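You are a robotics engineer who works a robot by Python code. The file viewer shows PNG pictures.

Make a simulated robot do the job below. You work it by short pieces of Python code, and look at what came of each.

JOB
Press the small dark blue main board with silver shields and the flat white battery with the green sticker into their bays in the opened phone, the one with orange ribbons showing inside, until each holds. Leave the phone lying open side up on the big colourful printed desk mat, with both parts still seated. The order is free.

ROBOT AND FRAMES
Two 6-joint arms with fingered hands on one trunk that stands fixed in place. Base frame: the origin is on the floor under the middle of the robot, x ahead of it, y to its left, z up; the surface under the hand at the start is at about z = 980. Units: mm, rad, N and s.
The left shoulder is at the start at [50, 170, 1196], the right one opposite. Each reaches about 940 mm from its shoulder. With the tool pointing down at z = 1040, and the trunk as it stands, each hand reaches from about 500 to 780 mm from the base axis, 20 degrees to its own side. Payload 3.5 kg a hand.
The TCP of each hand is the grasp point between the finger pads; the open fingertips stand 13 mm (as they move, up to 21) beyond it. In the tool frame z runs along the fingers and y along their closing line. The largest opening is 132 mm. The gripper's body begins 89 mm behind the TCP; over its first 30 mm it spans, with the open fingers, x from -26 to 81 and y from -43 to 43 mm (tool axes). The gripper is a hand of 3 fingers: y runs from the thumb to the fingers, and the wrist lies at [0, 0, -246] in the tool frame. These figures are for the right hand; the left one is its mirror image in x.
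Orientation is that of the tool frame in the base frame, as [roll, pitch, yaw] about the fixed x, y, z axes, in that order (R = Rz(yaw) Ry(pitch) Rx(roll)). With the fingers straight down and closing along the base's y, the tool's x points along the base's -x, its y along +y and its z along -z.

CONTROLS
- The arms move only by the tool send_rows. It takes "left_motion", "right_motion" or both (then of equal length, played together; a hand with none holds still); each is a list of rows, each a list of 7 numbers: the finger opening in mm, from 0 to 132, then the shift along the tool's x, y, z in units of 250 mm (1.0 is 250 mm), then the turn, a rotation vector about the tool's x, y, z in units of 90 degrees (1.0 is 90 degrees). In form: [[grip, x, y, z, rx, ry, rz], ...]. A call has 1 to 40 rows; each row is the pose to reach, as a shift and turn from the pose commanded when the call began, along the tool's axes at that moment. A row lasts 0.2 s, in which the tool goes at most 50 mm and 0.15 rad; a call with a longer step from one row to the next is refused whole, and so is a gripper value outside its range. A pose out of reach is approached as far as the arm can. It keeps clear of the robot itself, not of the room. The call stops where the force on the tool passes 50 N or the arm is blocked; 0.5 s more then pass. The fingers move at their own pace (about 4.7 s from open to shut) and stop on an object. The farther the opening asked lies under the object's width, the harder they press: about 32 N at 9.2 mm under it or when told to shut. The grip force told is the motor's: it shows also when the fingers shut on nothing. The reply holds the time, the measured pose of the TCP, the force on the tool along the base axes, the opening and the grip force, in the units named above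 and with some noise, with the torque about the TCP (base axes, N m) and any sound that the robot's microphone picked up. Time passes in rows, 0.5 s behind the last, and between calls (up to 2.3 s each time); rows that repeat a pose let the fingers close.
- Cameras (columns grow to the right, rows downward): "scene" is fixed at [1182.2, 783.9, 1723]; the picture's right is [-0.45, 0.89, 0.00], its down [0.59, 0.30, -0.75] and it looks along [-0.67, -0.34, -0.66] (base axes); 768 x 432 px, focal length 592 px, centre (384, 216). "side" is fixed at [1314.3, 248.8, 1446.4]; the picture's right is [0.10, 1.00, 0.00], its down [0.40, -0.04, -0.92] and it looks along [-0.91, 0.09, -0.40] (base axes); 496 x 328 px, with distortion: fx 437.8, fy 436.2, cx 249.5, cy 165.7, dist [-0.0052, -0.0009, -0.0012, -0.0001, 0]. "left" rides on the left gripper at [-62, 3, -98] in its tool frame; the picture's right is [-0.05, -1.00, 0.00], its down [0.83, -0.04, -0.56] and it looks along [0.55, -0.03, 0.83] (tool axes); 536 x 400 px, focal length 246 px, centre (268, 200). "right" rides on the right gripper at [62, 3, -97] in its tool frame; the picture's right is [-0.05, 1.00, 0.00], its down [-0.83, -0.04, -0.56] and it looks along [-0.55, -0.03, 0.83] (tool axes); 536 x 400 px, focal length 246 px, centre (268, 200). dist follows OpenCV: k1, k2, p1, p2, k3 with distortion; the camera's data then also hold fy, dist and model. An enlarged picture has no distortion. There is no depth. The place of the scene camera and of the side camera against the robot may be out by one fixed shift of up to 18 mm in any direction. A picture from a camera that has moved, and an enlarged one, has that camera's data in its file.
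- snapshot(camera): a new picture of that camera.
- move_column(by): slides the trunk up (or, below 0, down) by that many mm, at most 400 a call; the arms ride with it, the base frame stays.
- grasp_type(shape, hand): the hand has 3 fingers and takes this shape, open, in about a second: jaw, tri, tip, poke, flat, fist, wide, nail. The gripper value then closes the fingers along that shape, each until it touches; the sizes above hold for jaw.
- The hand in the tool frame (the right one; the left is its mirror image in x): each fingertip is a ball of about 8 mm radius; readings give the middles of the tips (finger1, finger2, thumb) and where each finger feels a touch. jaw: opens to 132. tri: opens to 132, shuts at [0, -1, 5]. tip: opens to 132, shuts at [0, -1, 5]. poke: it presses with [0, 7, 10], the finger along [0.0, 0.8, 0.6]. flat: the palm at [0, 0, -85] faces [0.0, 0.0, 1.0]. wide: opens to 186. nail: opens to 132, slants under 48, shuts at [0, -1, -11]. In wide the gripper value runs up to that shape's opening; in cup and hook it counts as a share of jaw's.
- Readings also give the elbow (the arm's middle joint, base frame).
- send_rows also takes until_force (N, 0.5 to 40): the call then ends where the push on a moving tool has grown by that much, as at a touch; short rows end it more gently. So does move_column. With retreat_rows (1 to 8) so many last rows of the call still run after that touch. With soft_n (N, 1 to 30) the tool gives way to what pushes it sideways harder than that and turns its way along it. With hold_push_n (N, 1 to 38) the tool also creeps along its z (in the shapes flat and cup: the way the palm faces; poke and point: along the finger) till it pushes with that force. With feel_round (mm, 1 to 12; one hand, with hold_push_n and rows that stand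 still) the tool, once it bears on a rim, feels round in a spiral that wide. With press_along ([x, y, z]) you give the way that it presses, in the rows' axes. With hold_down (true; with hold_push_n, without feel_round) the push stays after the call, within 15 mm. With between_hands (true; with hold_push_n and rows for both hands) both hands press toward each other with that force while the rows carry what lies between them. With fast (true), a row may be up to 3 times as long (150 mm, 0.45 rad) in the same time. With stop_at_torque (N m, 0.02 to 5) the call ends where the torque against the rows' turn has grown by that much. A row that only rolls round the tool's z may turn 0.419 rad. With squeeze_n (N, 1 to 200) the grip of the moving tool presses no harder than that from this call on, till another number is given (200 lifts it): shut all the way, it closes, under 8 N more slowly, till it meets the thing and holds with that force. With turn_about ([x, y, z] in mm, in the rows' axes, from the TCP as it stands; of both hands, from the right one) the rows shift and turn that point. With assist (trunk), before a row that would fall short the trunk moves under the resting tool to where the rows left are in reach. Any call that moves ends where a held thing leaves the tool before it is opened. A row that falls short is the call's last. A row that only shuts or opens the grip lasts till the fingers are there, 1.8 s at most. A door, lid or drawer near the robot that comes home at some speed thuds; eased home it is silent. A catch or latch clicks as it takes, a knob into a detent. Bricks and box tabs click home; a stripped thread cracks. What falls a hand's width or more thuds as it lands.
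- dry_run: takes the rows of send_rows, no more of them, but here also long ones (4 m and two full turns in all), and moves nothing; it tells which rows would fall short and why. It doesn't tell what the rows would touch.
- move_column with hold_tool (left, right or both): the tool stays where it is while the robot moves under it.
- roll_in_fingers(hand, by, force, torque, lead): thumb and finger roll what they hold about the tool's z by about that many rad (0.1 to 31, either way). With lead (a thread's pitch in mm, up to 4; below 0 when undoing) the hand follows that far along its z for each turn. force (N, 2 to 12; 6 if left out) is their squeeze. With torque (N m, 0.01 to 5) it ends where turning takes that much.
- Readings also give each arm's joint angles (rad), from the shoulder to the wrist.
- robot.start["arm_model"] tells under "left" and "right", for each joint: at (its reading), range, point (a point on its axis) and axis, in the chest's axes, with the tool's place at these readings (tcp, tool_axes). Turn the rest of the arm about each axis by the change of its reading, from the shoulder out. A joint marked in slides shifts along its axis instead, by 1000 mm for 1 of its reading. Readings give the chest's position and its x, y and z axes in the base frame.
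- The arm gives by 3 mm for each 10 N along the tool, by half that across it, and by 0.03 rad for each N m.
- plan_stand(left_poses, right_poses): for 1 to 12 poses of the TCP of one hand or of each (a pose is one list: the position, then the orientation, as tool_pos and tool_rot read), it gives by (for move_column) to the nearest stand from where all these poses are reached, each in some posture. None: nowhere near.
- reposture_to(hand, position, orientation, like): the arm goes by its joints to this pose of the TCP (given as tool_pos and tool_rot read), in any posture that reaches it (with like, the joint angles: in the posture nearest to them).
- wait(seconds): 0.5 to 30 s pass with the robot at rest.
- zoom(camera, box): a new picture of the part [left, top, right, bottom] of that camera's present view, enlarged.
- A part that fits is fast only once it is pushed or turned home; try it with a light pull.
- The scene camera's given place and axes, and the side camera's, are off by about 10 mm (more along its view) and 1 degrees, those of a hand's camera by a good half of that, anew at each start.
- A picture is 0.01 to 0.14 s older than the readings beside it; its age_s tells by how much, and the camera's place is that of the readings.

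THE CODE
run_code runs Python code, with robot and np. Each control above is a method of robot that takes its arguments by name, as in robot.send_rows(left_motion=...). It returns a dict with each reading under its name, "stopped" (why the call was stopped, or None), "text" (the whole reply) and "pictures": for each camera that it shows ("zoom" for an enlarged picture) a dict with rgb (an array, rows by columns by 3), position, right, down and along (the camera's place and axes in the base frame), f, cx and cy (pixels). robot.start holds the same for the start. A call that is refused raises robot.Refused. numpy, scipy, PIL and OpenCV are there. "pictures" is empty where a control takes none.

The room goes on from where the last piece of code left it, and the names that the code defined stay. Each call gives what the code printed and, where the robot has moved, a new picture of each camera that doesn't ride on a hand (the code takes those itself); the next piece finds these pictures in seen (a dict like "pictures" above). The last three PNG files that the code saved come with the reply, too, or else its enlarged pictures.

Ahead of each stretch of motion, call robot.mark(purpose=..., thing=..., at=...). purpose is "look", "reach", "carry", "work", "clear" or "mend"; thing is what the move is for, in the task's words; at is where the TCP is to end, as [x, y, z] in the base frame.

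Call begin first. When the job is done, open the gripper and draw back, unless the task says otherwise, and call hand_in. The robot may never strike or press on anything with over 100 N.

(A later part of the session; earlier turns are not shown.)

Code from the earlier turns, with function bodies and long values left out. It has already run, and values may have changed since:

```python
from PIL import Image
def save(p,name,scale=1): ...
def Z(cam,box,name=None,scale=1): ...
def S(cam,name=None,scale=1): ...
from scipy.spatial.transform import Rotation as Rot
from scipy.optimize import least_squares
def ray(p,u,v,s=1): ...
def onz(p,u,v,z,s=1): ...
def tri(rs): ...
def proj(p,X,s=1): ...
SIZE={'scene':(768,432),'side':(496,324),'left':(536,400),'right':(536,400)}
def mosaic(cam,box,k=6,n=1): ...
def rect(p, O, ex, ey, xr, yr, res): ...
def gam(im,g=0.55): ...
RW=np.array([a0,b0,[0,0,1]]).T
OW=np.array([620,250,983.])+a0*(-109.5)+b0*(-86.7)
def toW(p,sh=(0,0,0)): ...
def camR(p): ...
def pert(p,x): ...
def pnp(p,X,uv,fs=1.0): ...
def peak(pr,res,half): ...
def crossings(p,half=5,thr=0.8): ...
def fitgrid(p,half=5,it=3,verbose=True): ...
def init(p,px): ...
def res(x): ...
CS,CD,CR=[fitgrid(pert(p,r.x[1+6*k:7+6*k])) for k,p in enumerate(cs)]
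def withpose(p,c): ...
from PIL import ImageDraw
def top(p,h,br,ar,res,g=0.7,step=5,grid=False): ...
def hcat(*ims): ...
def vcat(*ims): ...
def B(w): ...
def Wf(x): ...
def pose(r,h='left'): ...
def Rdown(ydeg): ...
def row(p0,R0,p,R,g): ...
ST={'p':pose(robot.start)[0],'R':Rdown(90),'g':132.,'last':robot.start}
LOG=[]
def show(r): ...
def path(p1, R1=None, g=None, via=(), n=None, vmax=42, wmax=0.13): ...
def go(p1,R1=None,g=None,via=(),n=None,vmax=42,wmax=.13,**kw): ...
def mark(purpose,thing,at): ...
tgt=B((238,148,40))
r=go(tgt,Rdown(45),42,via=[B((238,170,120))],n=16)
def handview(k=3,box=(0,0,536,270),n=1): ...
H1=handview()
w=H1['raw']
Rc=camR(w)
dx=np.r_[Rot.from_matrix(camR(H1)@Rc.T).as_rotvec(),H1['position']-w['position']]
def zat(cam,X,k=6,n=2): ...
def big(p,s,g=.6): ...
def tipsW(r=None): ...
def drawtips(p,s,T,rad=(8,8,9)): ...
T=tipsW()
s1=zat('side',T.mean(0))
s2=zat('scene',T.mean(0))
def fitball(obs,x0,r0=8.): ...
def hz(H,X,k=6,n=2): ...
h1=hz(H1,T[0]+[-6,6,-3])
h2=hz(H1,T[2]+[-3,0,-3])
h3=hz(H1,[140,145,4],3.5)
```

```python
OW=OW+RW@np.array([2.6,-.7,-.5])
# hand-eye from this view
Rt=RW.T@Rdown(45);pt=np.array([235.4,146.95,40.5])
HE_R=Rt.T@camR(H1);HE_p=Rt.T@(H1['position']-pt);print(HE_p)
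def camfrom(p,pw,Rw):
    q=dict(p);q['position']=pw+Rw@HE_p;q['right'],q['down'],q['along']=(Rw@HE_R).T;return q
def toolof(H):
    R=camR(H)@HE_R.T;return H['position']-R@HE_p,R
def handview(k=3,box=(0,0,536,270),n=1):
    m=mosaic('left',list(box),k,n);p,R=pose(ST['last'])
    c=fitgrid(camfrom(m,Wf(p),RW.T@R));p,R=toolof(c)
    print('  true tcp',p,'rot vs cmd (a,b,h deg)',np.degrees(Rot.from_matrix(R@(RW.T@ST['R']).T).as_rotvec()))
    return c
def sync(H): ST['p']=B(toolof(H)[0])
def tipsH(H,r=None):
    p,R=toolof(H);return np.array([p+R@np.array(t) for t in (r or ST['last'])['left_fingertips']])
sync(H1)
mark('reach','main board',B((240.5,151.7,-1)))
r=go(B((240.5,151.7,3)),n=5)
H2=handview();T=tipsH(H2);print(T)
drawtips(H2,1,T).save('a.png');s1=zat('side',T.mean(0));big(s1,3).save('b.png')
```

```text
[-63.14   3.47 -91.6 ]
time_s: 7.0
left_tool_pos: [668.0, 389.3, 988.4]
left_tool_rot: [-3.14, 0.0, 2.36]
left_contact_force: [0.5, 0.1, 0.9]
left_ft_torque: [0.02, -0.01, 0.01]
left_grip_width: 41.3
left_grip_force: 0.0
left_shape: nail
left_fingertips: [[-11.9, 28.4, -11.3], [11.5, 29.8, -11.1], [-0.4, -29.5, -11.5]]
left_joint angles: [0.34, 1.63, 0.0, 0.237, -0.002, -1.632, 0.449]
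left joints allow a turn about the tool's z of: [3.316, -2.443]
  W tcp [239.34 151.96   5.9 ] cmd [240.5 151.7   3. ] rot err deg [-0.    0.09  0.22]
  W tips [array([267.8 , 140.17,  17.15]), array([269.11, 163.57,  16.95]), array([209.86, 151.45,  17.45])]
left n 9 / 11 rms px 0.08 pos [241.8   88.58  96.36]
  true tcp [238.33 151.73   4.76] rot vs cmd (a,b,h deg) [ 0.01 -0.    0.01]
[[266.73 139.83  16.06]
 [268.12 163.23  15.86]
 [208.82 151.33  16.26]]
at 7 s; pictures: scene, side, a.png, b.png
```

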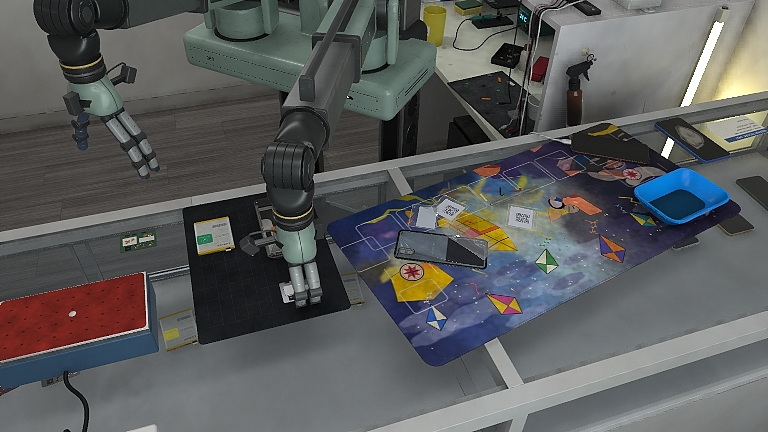

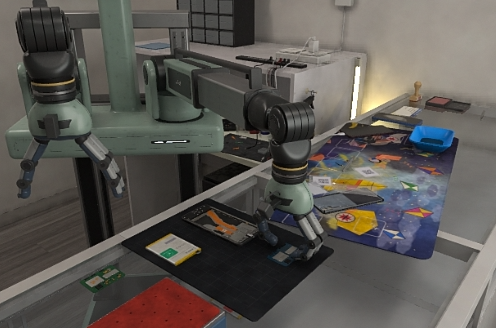

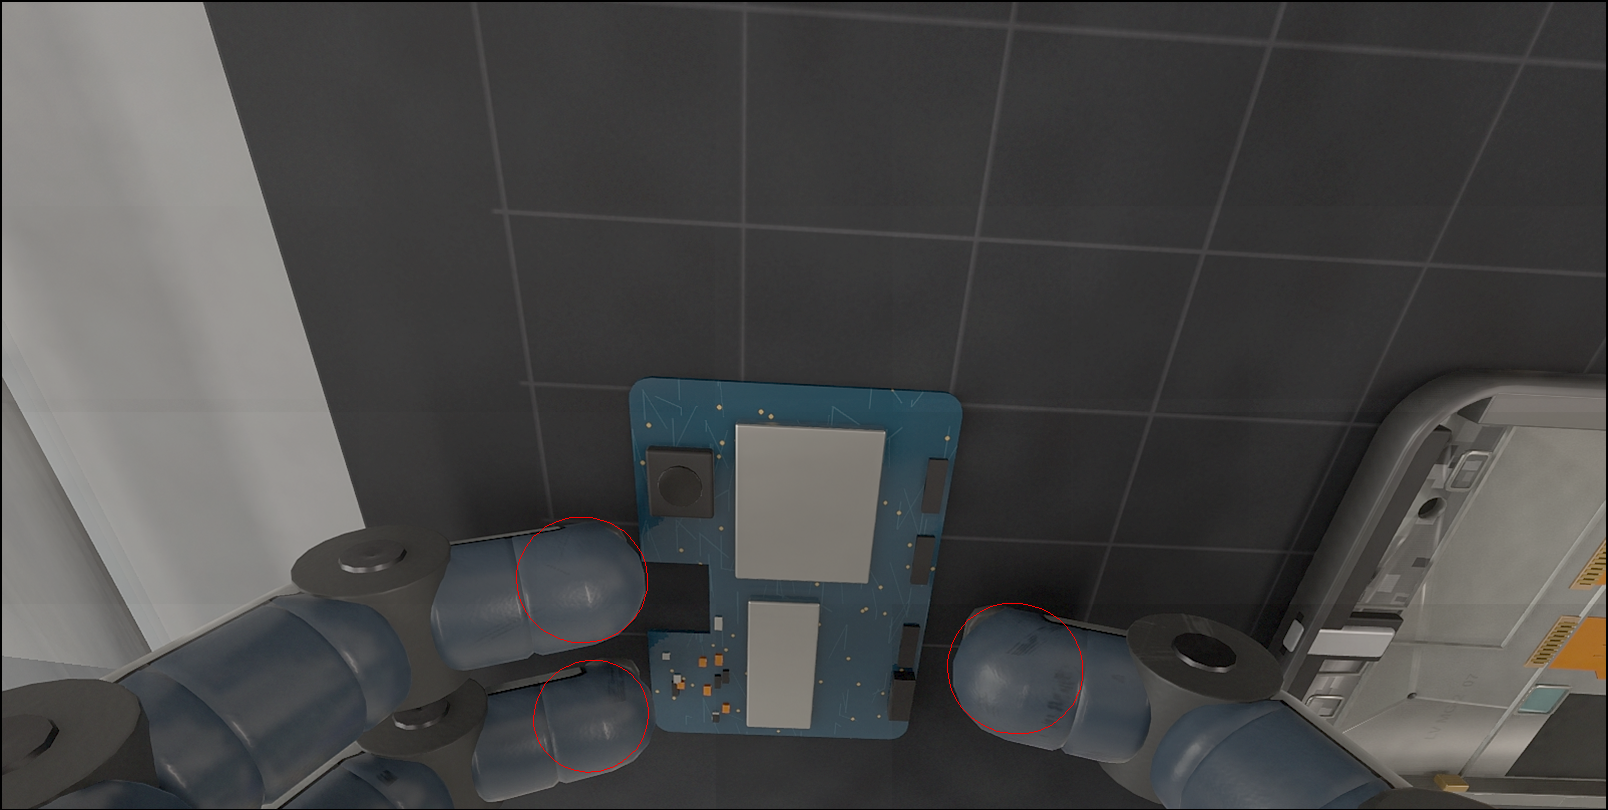

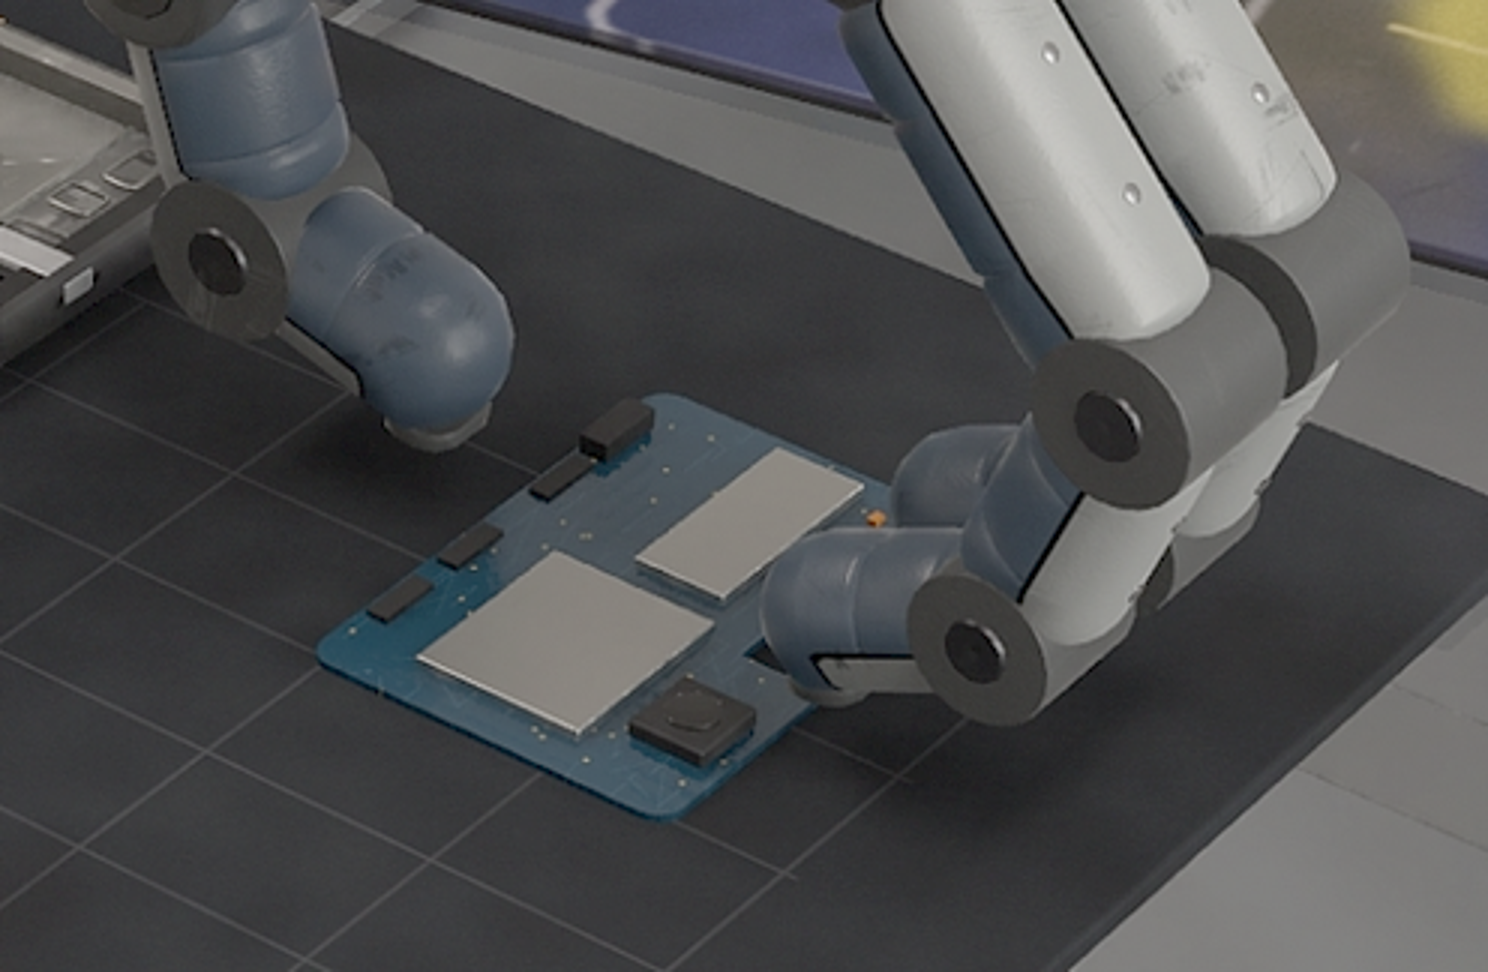

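```python
sync(H2)
def rowsW(ws,g=None,Rs=None,**kw):
    g=ST['g'] if g is None else g;gs=list(g) if np.ndim(g) else [g]*len(ws);Rs=Rs or [ST['R']]*len(ws)
    r=robot.send_rows(left_motion=[row(ST['p'],ST['R'],B(w),R,gg) for w,gg,R in zip(ws,gs,Rs)],**kw)
    ST.update(p=B(ws[-1]),R=Rs[-1],g=gs[-1])
    if r['stopped'] or 'hold_push_n' in kw: ST['p']=pose(r)[0]
    show(r);return r
r=rowsW([(239.8,151.7,2.5),(240.4,151.7,.5),(240.4,151.7,-1),(240.4,151.7,-2),(240.4,151.7,-3),(240.4,151.7,-4),(240.4,151.7,-5)],until_force=3)
H3=handview();T=tipsH(H3);print(T)
drawtips(H3,1,T).save('a.png');s1=zat('side',T.mean(0));big(s1,3).save('b.png')
```

```text
time_s: 9.1
left_tool_pos: [669.7, 391.5, 980.1]
left_tool_rot: [3.141, 0.002, 2.36]
left_contact_force: [0.5, -0.7, 2.5]
left_ft_torque: [0.06, -0.01, -0.01]
left_grip_width: 41.0
left_grip_force: 0.0
left_shape: nail
left_fingertips: [[-12.1, 27.6, -11.2], [11.5, 29.8, -11.1], [-0.4, -29.5, -11.5]]
left_touch: [[-12.4, 24.6, -3.6], [11.2, 24.0, -3.3], -]
left_joint angles: [0.342, 1.62, 0.0, 0.239, -0.002, -1.618, 0.447]
left joints allow a turn about the tool's z of: [3.316, -2.443]
stopped in row 7 (left hand): the force on the tool changed by as much as was asked; the commanded pose now lies on the row's line, as far along as the tool got
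  W tcp [242.1  152.31  -2.4 ] cmd [242.1  152.31  -2.4 ] rot err deg [-0.11 -0.03  0.22]
  W tips [array([269.74, 140.34,   8.84]), array([271.85, 163.95,   8.69]), array([212.59, 151.82,   9.08])]
left n 6 / 8 rms px 0.08 pos [243.94  88.57  88.99]
  true tcp [240.63 151.62  -2.68] rot vs cmd (a,b,h deg) [-0.06 -0.09 -0.02]
[[268.21 139.52   8.57]
 [270.42 163.12   8.45]
 [211.11 151.24   8.77]]
at 9 s; pictures: scene, side, a.png, b.png
```

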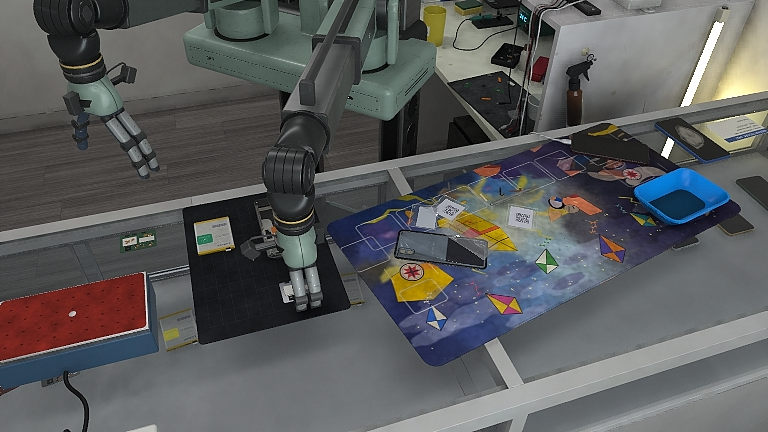

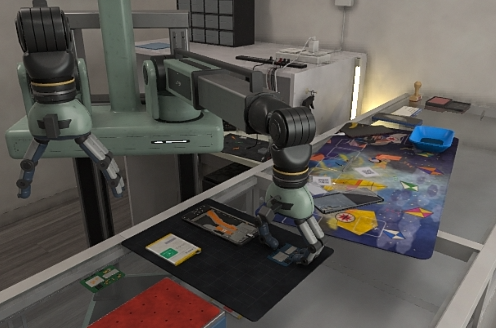

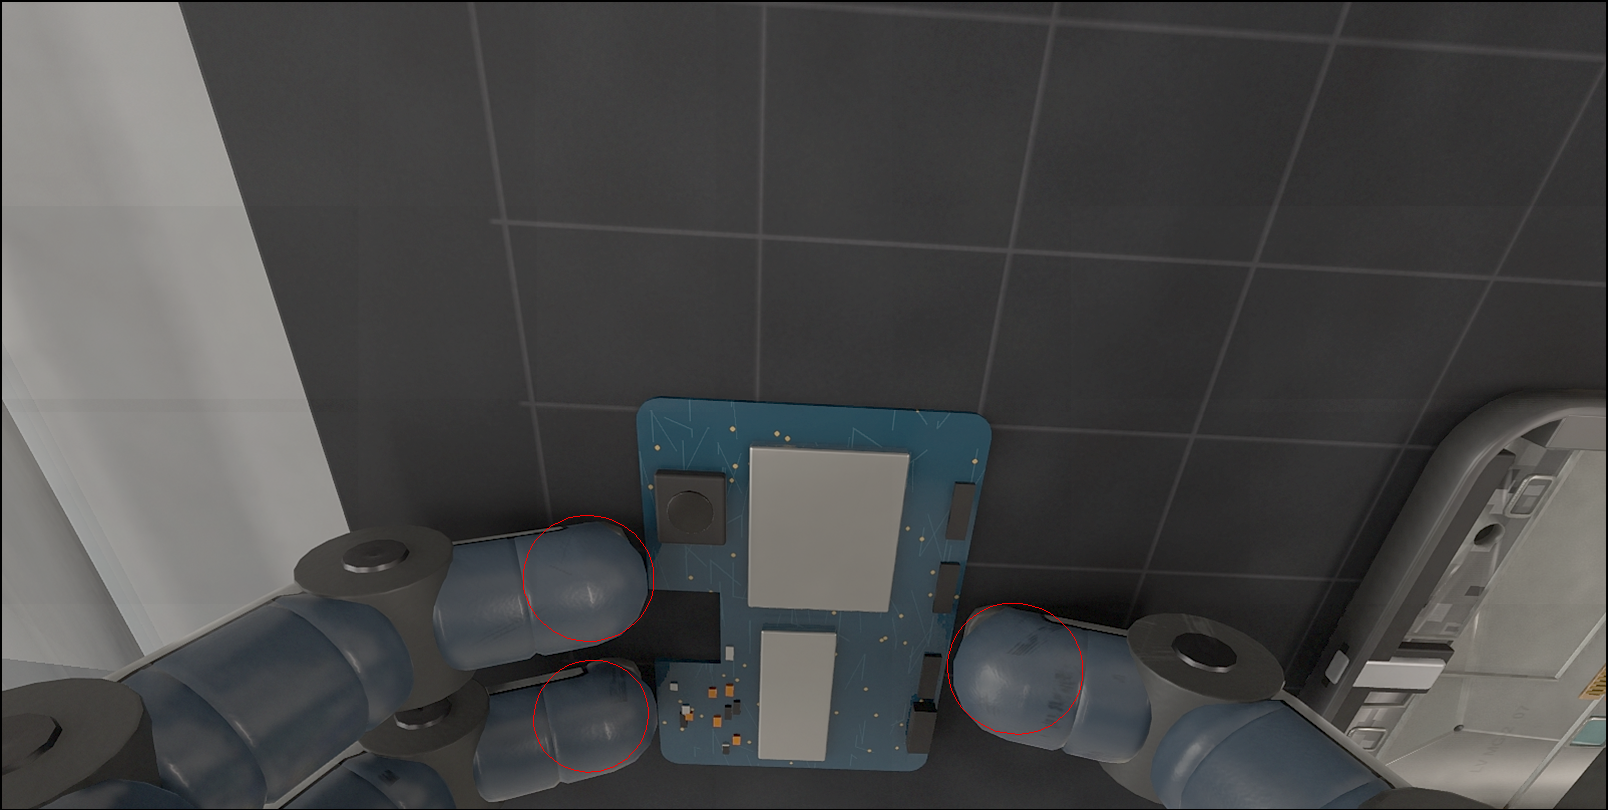

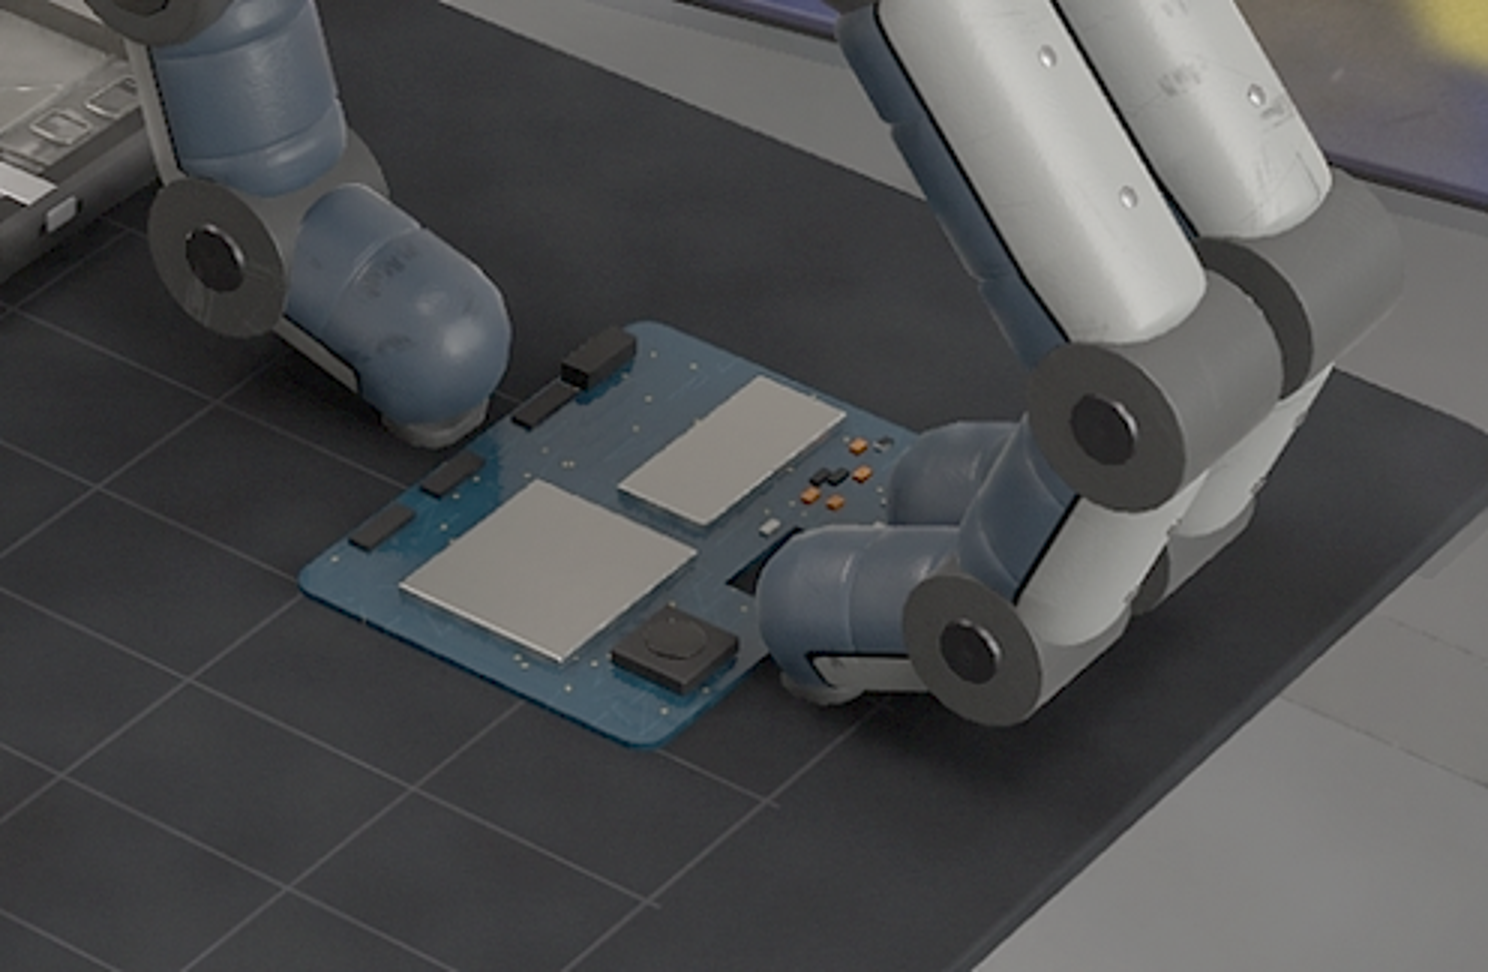

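```python
sync(H3);w=Wf(ST['p'])
r=rowsW([w]*5,g=[42,42,0,0,0],squeeze_n=5,hold_push_n=4)
H4=handview();T=tipsH(H4);print(T)
drawtips(H4,1,T).save('a.png');s1=zat('side',T.mean(0));big(s1,3).save('b.png')
```

```text
time_s: 10.7
left_tool_pos: [669.7, 391.4, 979.8]
left_tool_rot: [3.141, 0.0, 2.362]
left_contact_force: [0.3, 0.1, 4.1]
left_mean force: [0.72, 0.45, 3.28]
left_ft_torque: [0.03, -0.01, -0.01]
left_grip_width: 37.5
left_grip_force: 5.0
left_shape: nail
left_fingertips: [[-12.2, 27.1, -10.4], [12.1, 27.1, -10.8], [0.3, -28.7, -10.9]]
left_touch: [[-12.3, 22.3, -2.2], [11.2, 21.3, -3.0], [-0.8, -21.7, -5.0]]
left_joint angles: [0.342, 1.618, 0.0, 0.239, -0.002, -1.618, 0.449]
left joints allow a turn about the tool's z of: [3.316, -2.443]
  W tcp [242.03 152.24  -2.7 ] cmd [242.03 152.24  -2.7 ] rot err deg [ 0.   -0.03  0.33]
  W tips [array([269.19, 140.2 ,   7.72]), array([269.05, 164.5 ,   8.12]), array([213.32, 152.38,   8.18])]
left n 7 / 7 rms px 0.1 pos [244.04  88.41  88.75]
  true tcp [240.7  151.59  -2.83] rot vs cmd (a,b,h deg) [ 0.03 -0.09  0.02]
[[267.78 139.4    7.61]
 [267.77 163.7    8.02]
 [211.98 151.88   8.02]]
at 11 s; pictures: scene, side, a.png, b.png
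```

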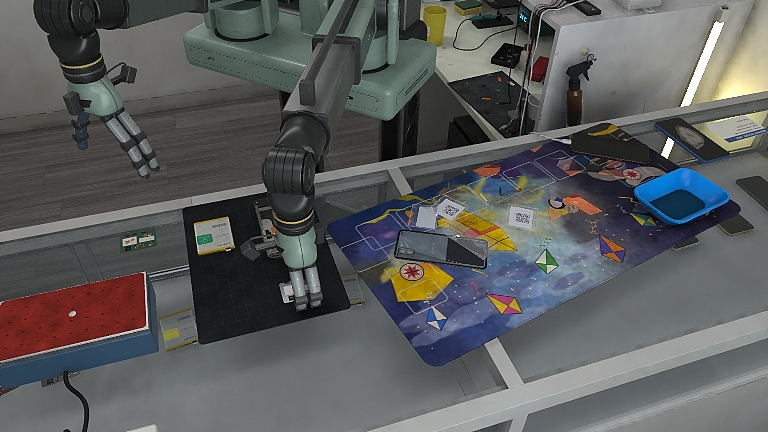

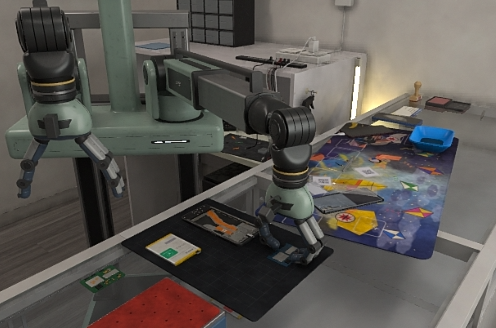

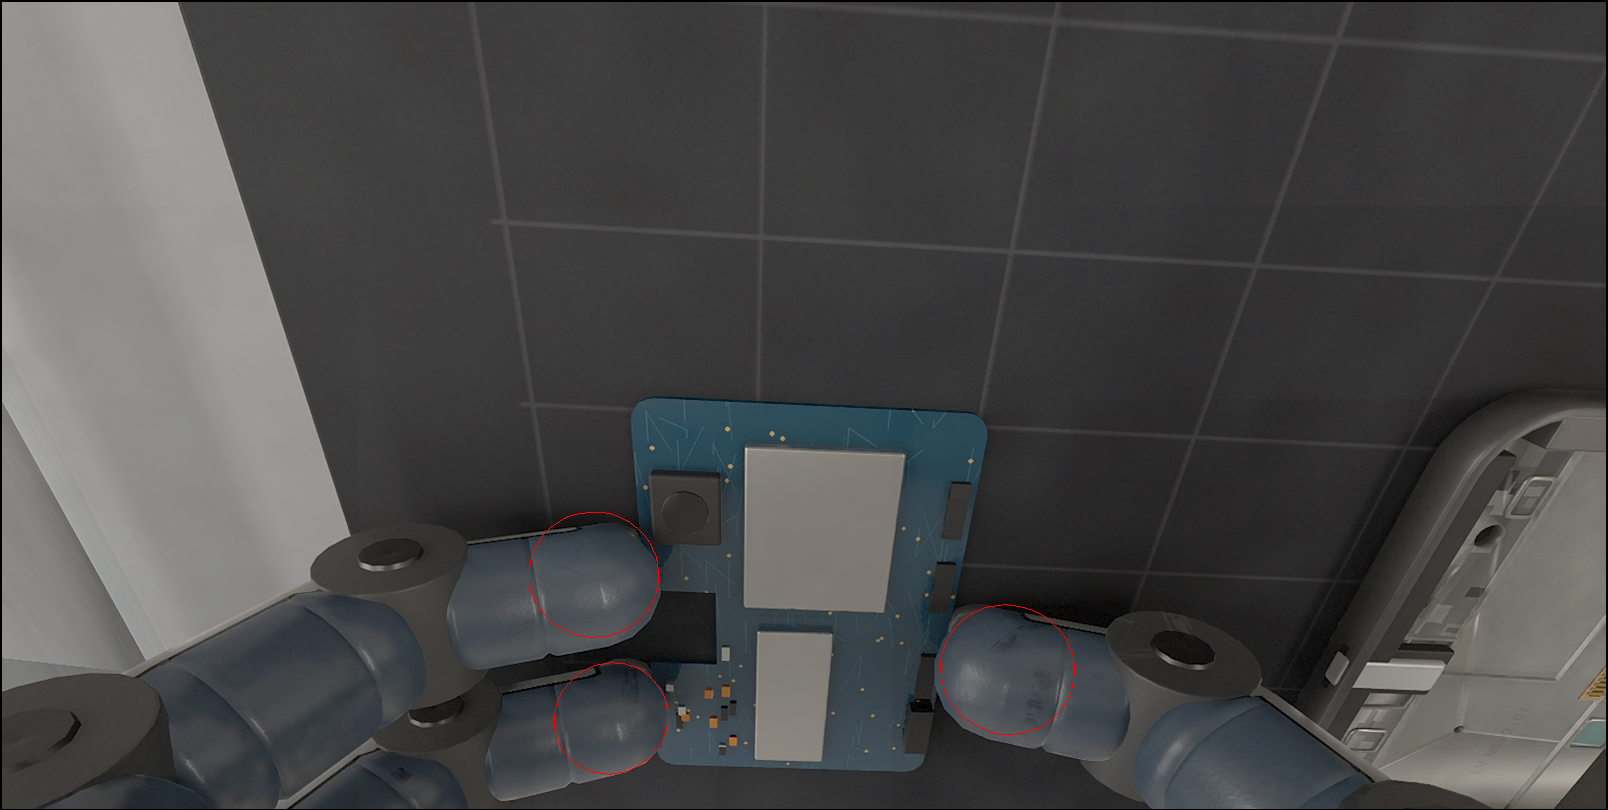

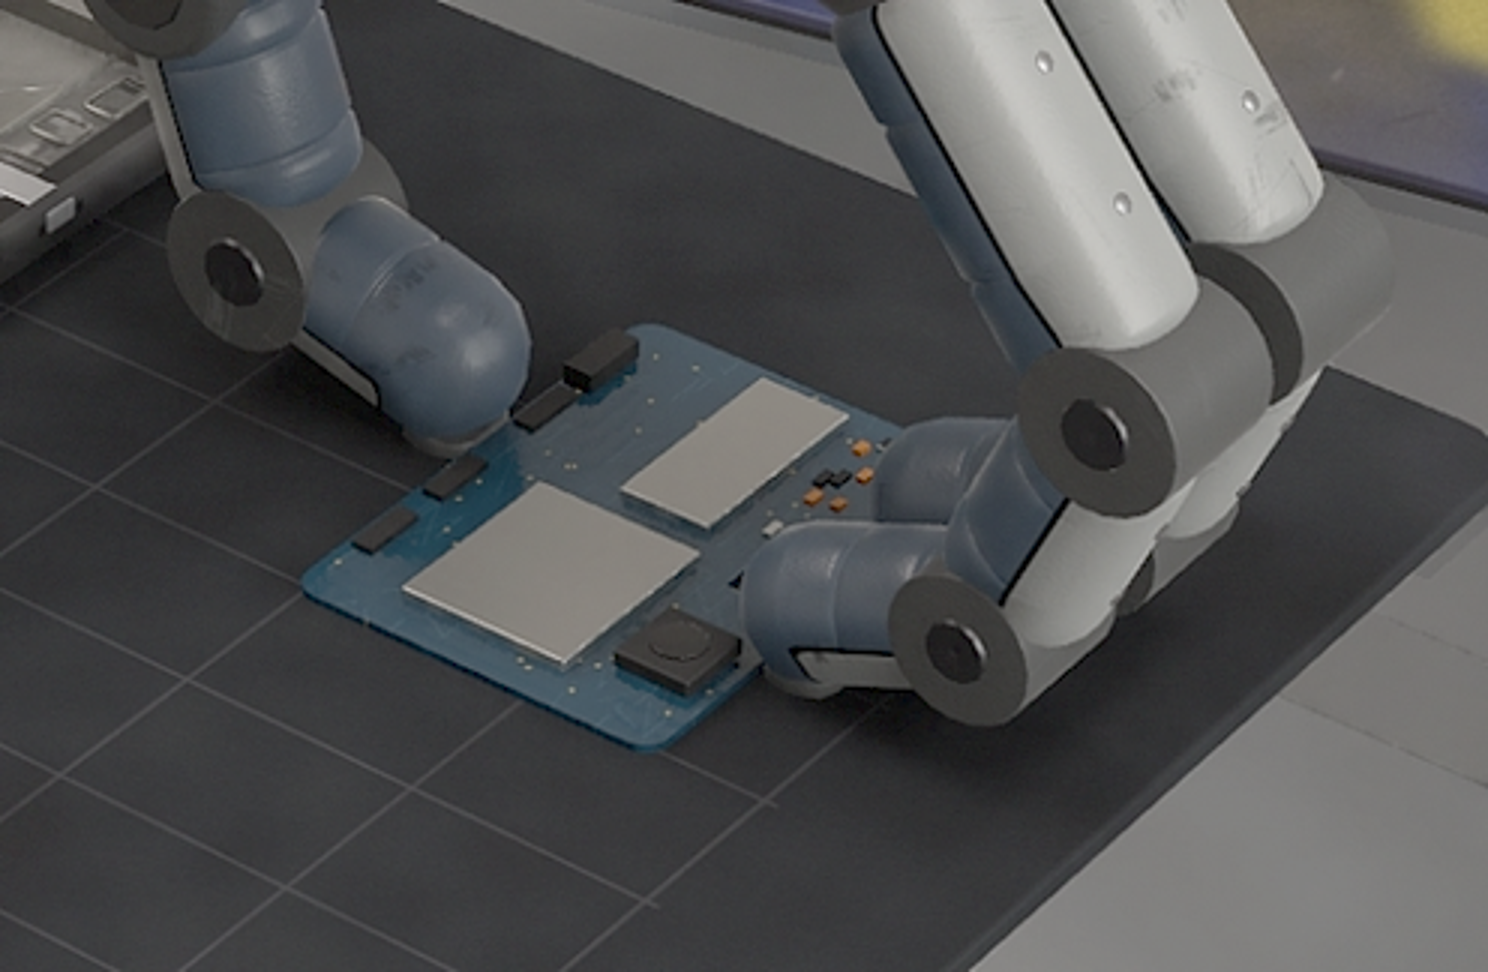

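```python
sync(H4);w=Wf(ST['p'])
mark('carry','main board',B((132.5,151.6,2)))
r=rowsW([w+[0,0,d] for d in (2,6,12,18,22)])
H5=handview();T=tipsH(H5);print(T)
drawtips(H5,1,T).save('a.png');s1=zat('side',T.mean(0));big(s1,3).save('b.png')
```

```text
time_s: 12.1
left_tool_pos: [670.0, 391.3, 1000.4]
left_tool_rot: [-3.14, 0.0, 2.36]
left_contact_force: [0.3, 0.6, 0.1]
left_ft_torque: [-0.01, -0.02, -0.04]
left_grip_width: 37.2
left_grip_force: 4.5
left_shape: nail
left_fingertips: [[-12.2, 27.1, -10.4], [12.1, 27.1, -10.8], [0.3, -28.7, -10.9]]
left_touch: [[-11.9, 22.6, -3.4], [12.3, 22.2, -3.3], [-1.2, -22.5, -3.5]]
left_joint angles: [0.342, 1.649, 0.0, 0.239, -0.002, -1.651, 0.447]
left joints allow a turn about the tool's z of: [3.316, -2.443]
  W tcp [242.17 151.96  17.9 ] cmd [240.7  151.59  19.17] rot err deg [-0.    0.09  0.22]
  W tips [array([269.33, 139.86,  28.26]), array([269.24, 164.16,  28.66]), array([213.49, 152.15,  28.85])]
left n 11 / 12 rms px 0.11 pos [244.1   88.47 109.14]
  true tcp [240.66 151.61  17.53] rot vs cmd (a,b,h deg) [-0.   -0.01 -0.  ]
[[267.75 139.41  27.94]
 [267.75 163.71  28.34]
 [211.95 151.92  28.43]]
at 12 s; pictures: scene, side, a.png, b.png
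```

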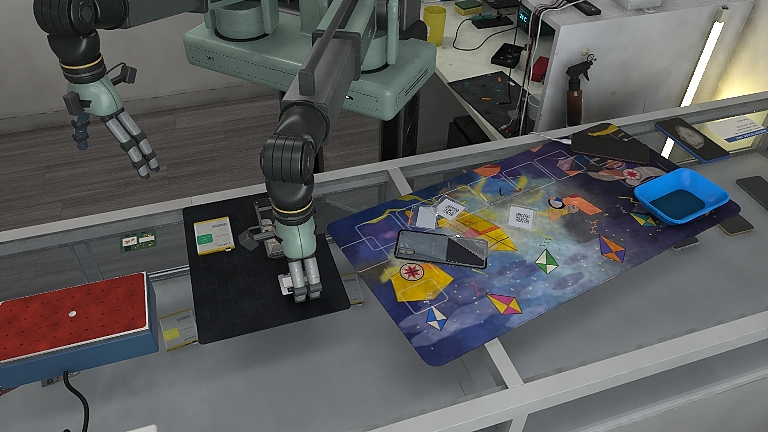

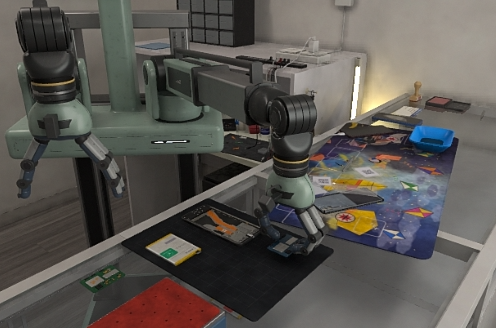

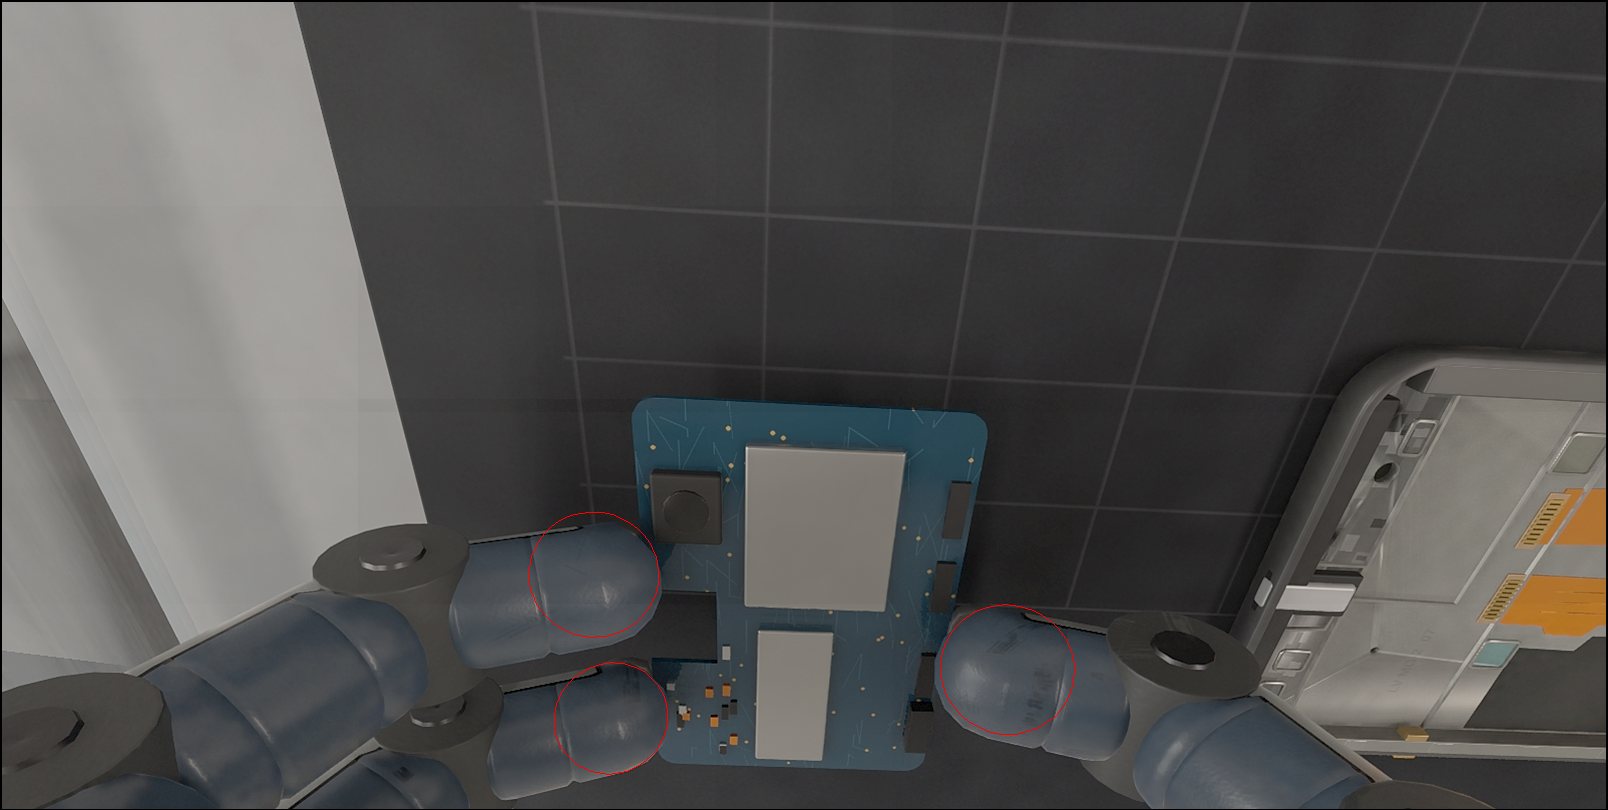

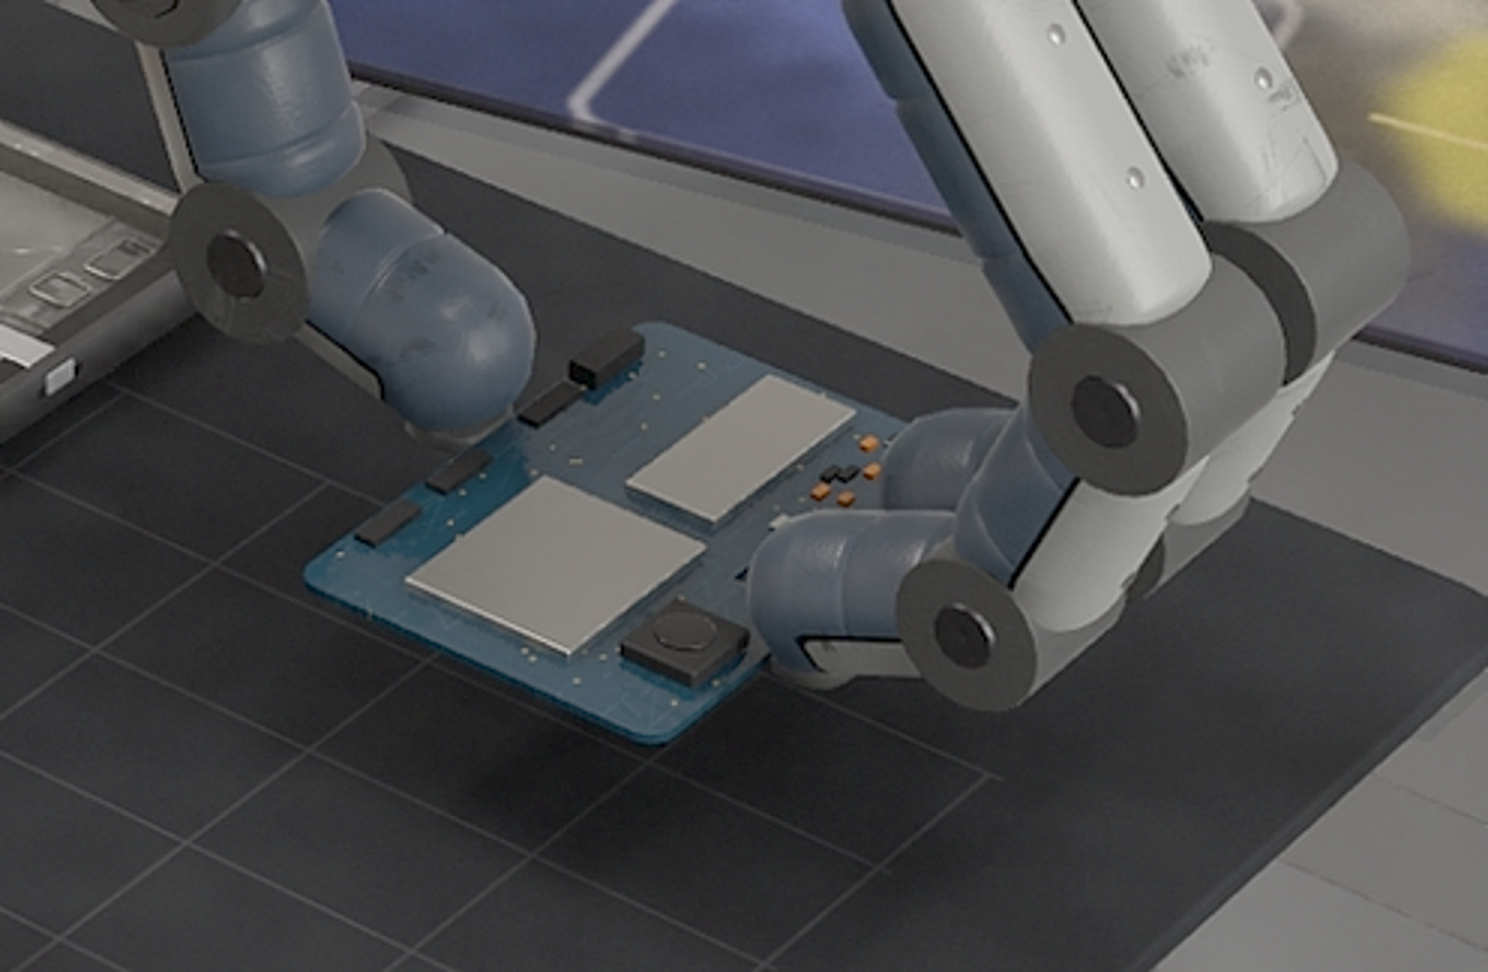

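```python
sync(H5)
def RotW(v): return Rot.from_rotvec(RW@np.radians(v)).as_matrix()
Rb=RotW([0,-3.5,0])@Rdown(45)
r=go(B((132.5,151.5,9.5)),Rb,via=[B((140,151.5,22))],n=9)
H6=handview();T=tipsH(H6);print(T)
p6,R6=toolof(H6);p4,R4=toolof(H4)
def asif(c,Hnow,Href):
    # camera c expressed in the frame in which the held part lay when grasped
    p1,R1=toolof(Hnow);p0,R0=toolof(Href);M=R0@R1.T;q=dict(c)
    q['position']=p0+M@(c['position']-p1)
    for a in ('right','down','along'):q[a]=M@c[a]
    return q
s1=zat('side',p6+[0,0,6]);big(s1,3).save('b.png');big(H6,1).save('a.png')
hcat(top(asif(H6,H6,H4),.9,(110,190),(210,270),.1),top(asif(s1,H6,H4),.9,(110,190),(210,270),.1)).save('c.png')
```

```text
time_s: 14.3
left_tool_pos: [591.3, 313.6, 992.6]
left_tool_rot: [3.082, -0.001, 2.358]
left_contact_force: [0.1, 0.4, 0.2]
left_ft_torque: [-0.03, -0.01, -0.01]
left_grip_width: 37.2
left_grip_force: 4.9
left_shape: nail
left_fingertips: [[-12.2, 27.1, -10.4], [12.1, 27.1, -10.8], [0.3, -28.7, -10.9]]
left_touch: [[-11.9, 22.2, -3.4], [12.3, 22.4, -3.4], [-1.0, -21.8, -4.3]]
left_joint angles: [0.246, 1.649, 0.0, 0.129, -0.031, -1.599, 0.541]
left joints allow a turn about the tool's z of: [3.491, -2.443]
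  W tcp [131.58 152.67  10.1 ] cmd [132.5 151.5   9.5] rot err deg [0.06 0.09 0.1 ]
  W tips [array([158.03, 140.5 ,  22.08]), array([157.96, 164.8 ,  22.51]), array([102.28, 152.9 ,  19.27])]
left n 13 / 14 rms px 0.13 pos [129.29  88.93 101.34]
  true tcp [131.35 152.02   9.65] rot vs cmd (a,b,h deg) [-0.03  0.07 -0.03]
[[157.77 139.82  21.66]
 [157.76 164.12  22.05]
 [102.04 152.35  18.82]]
at 14 s; pictures: scene, side, b.png, a.png, c.png
```

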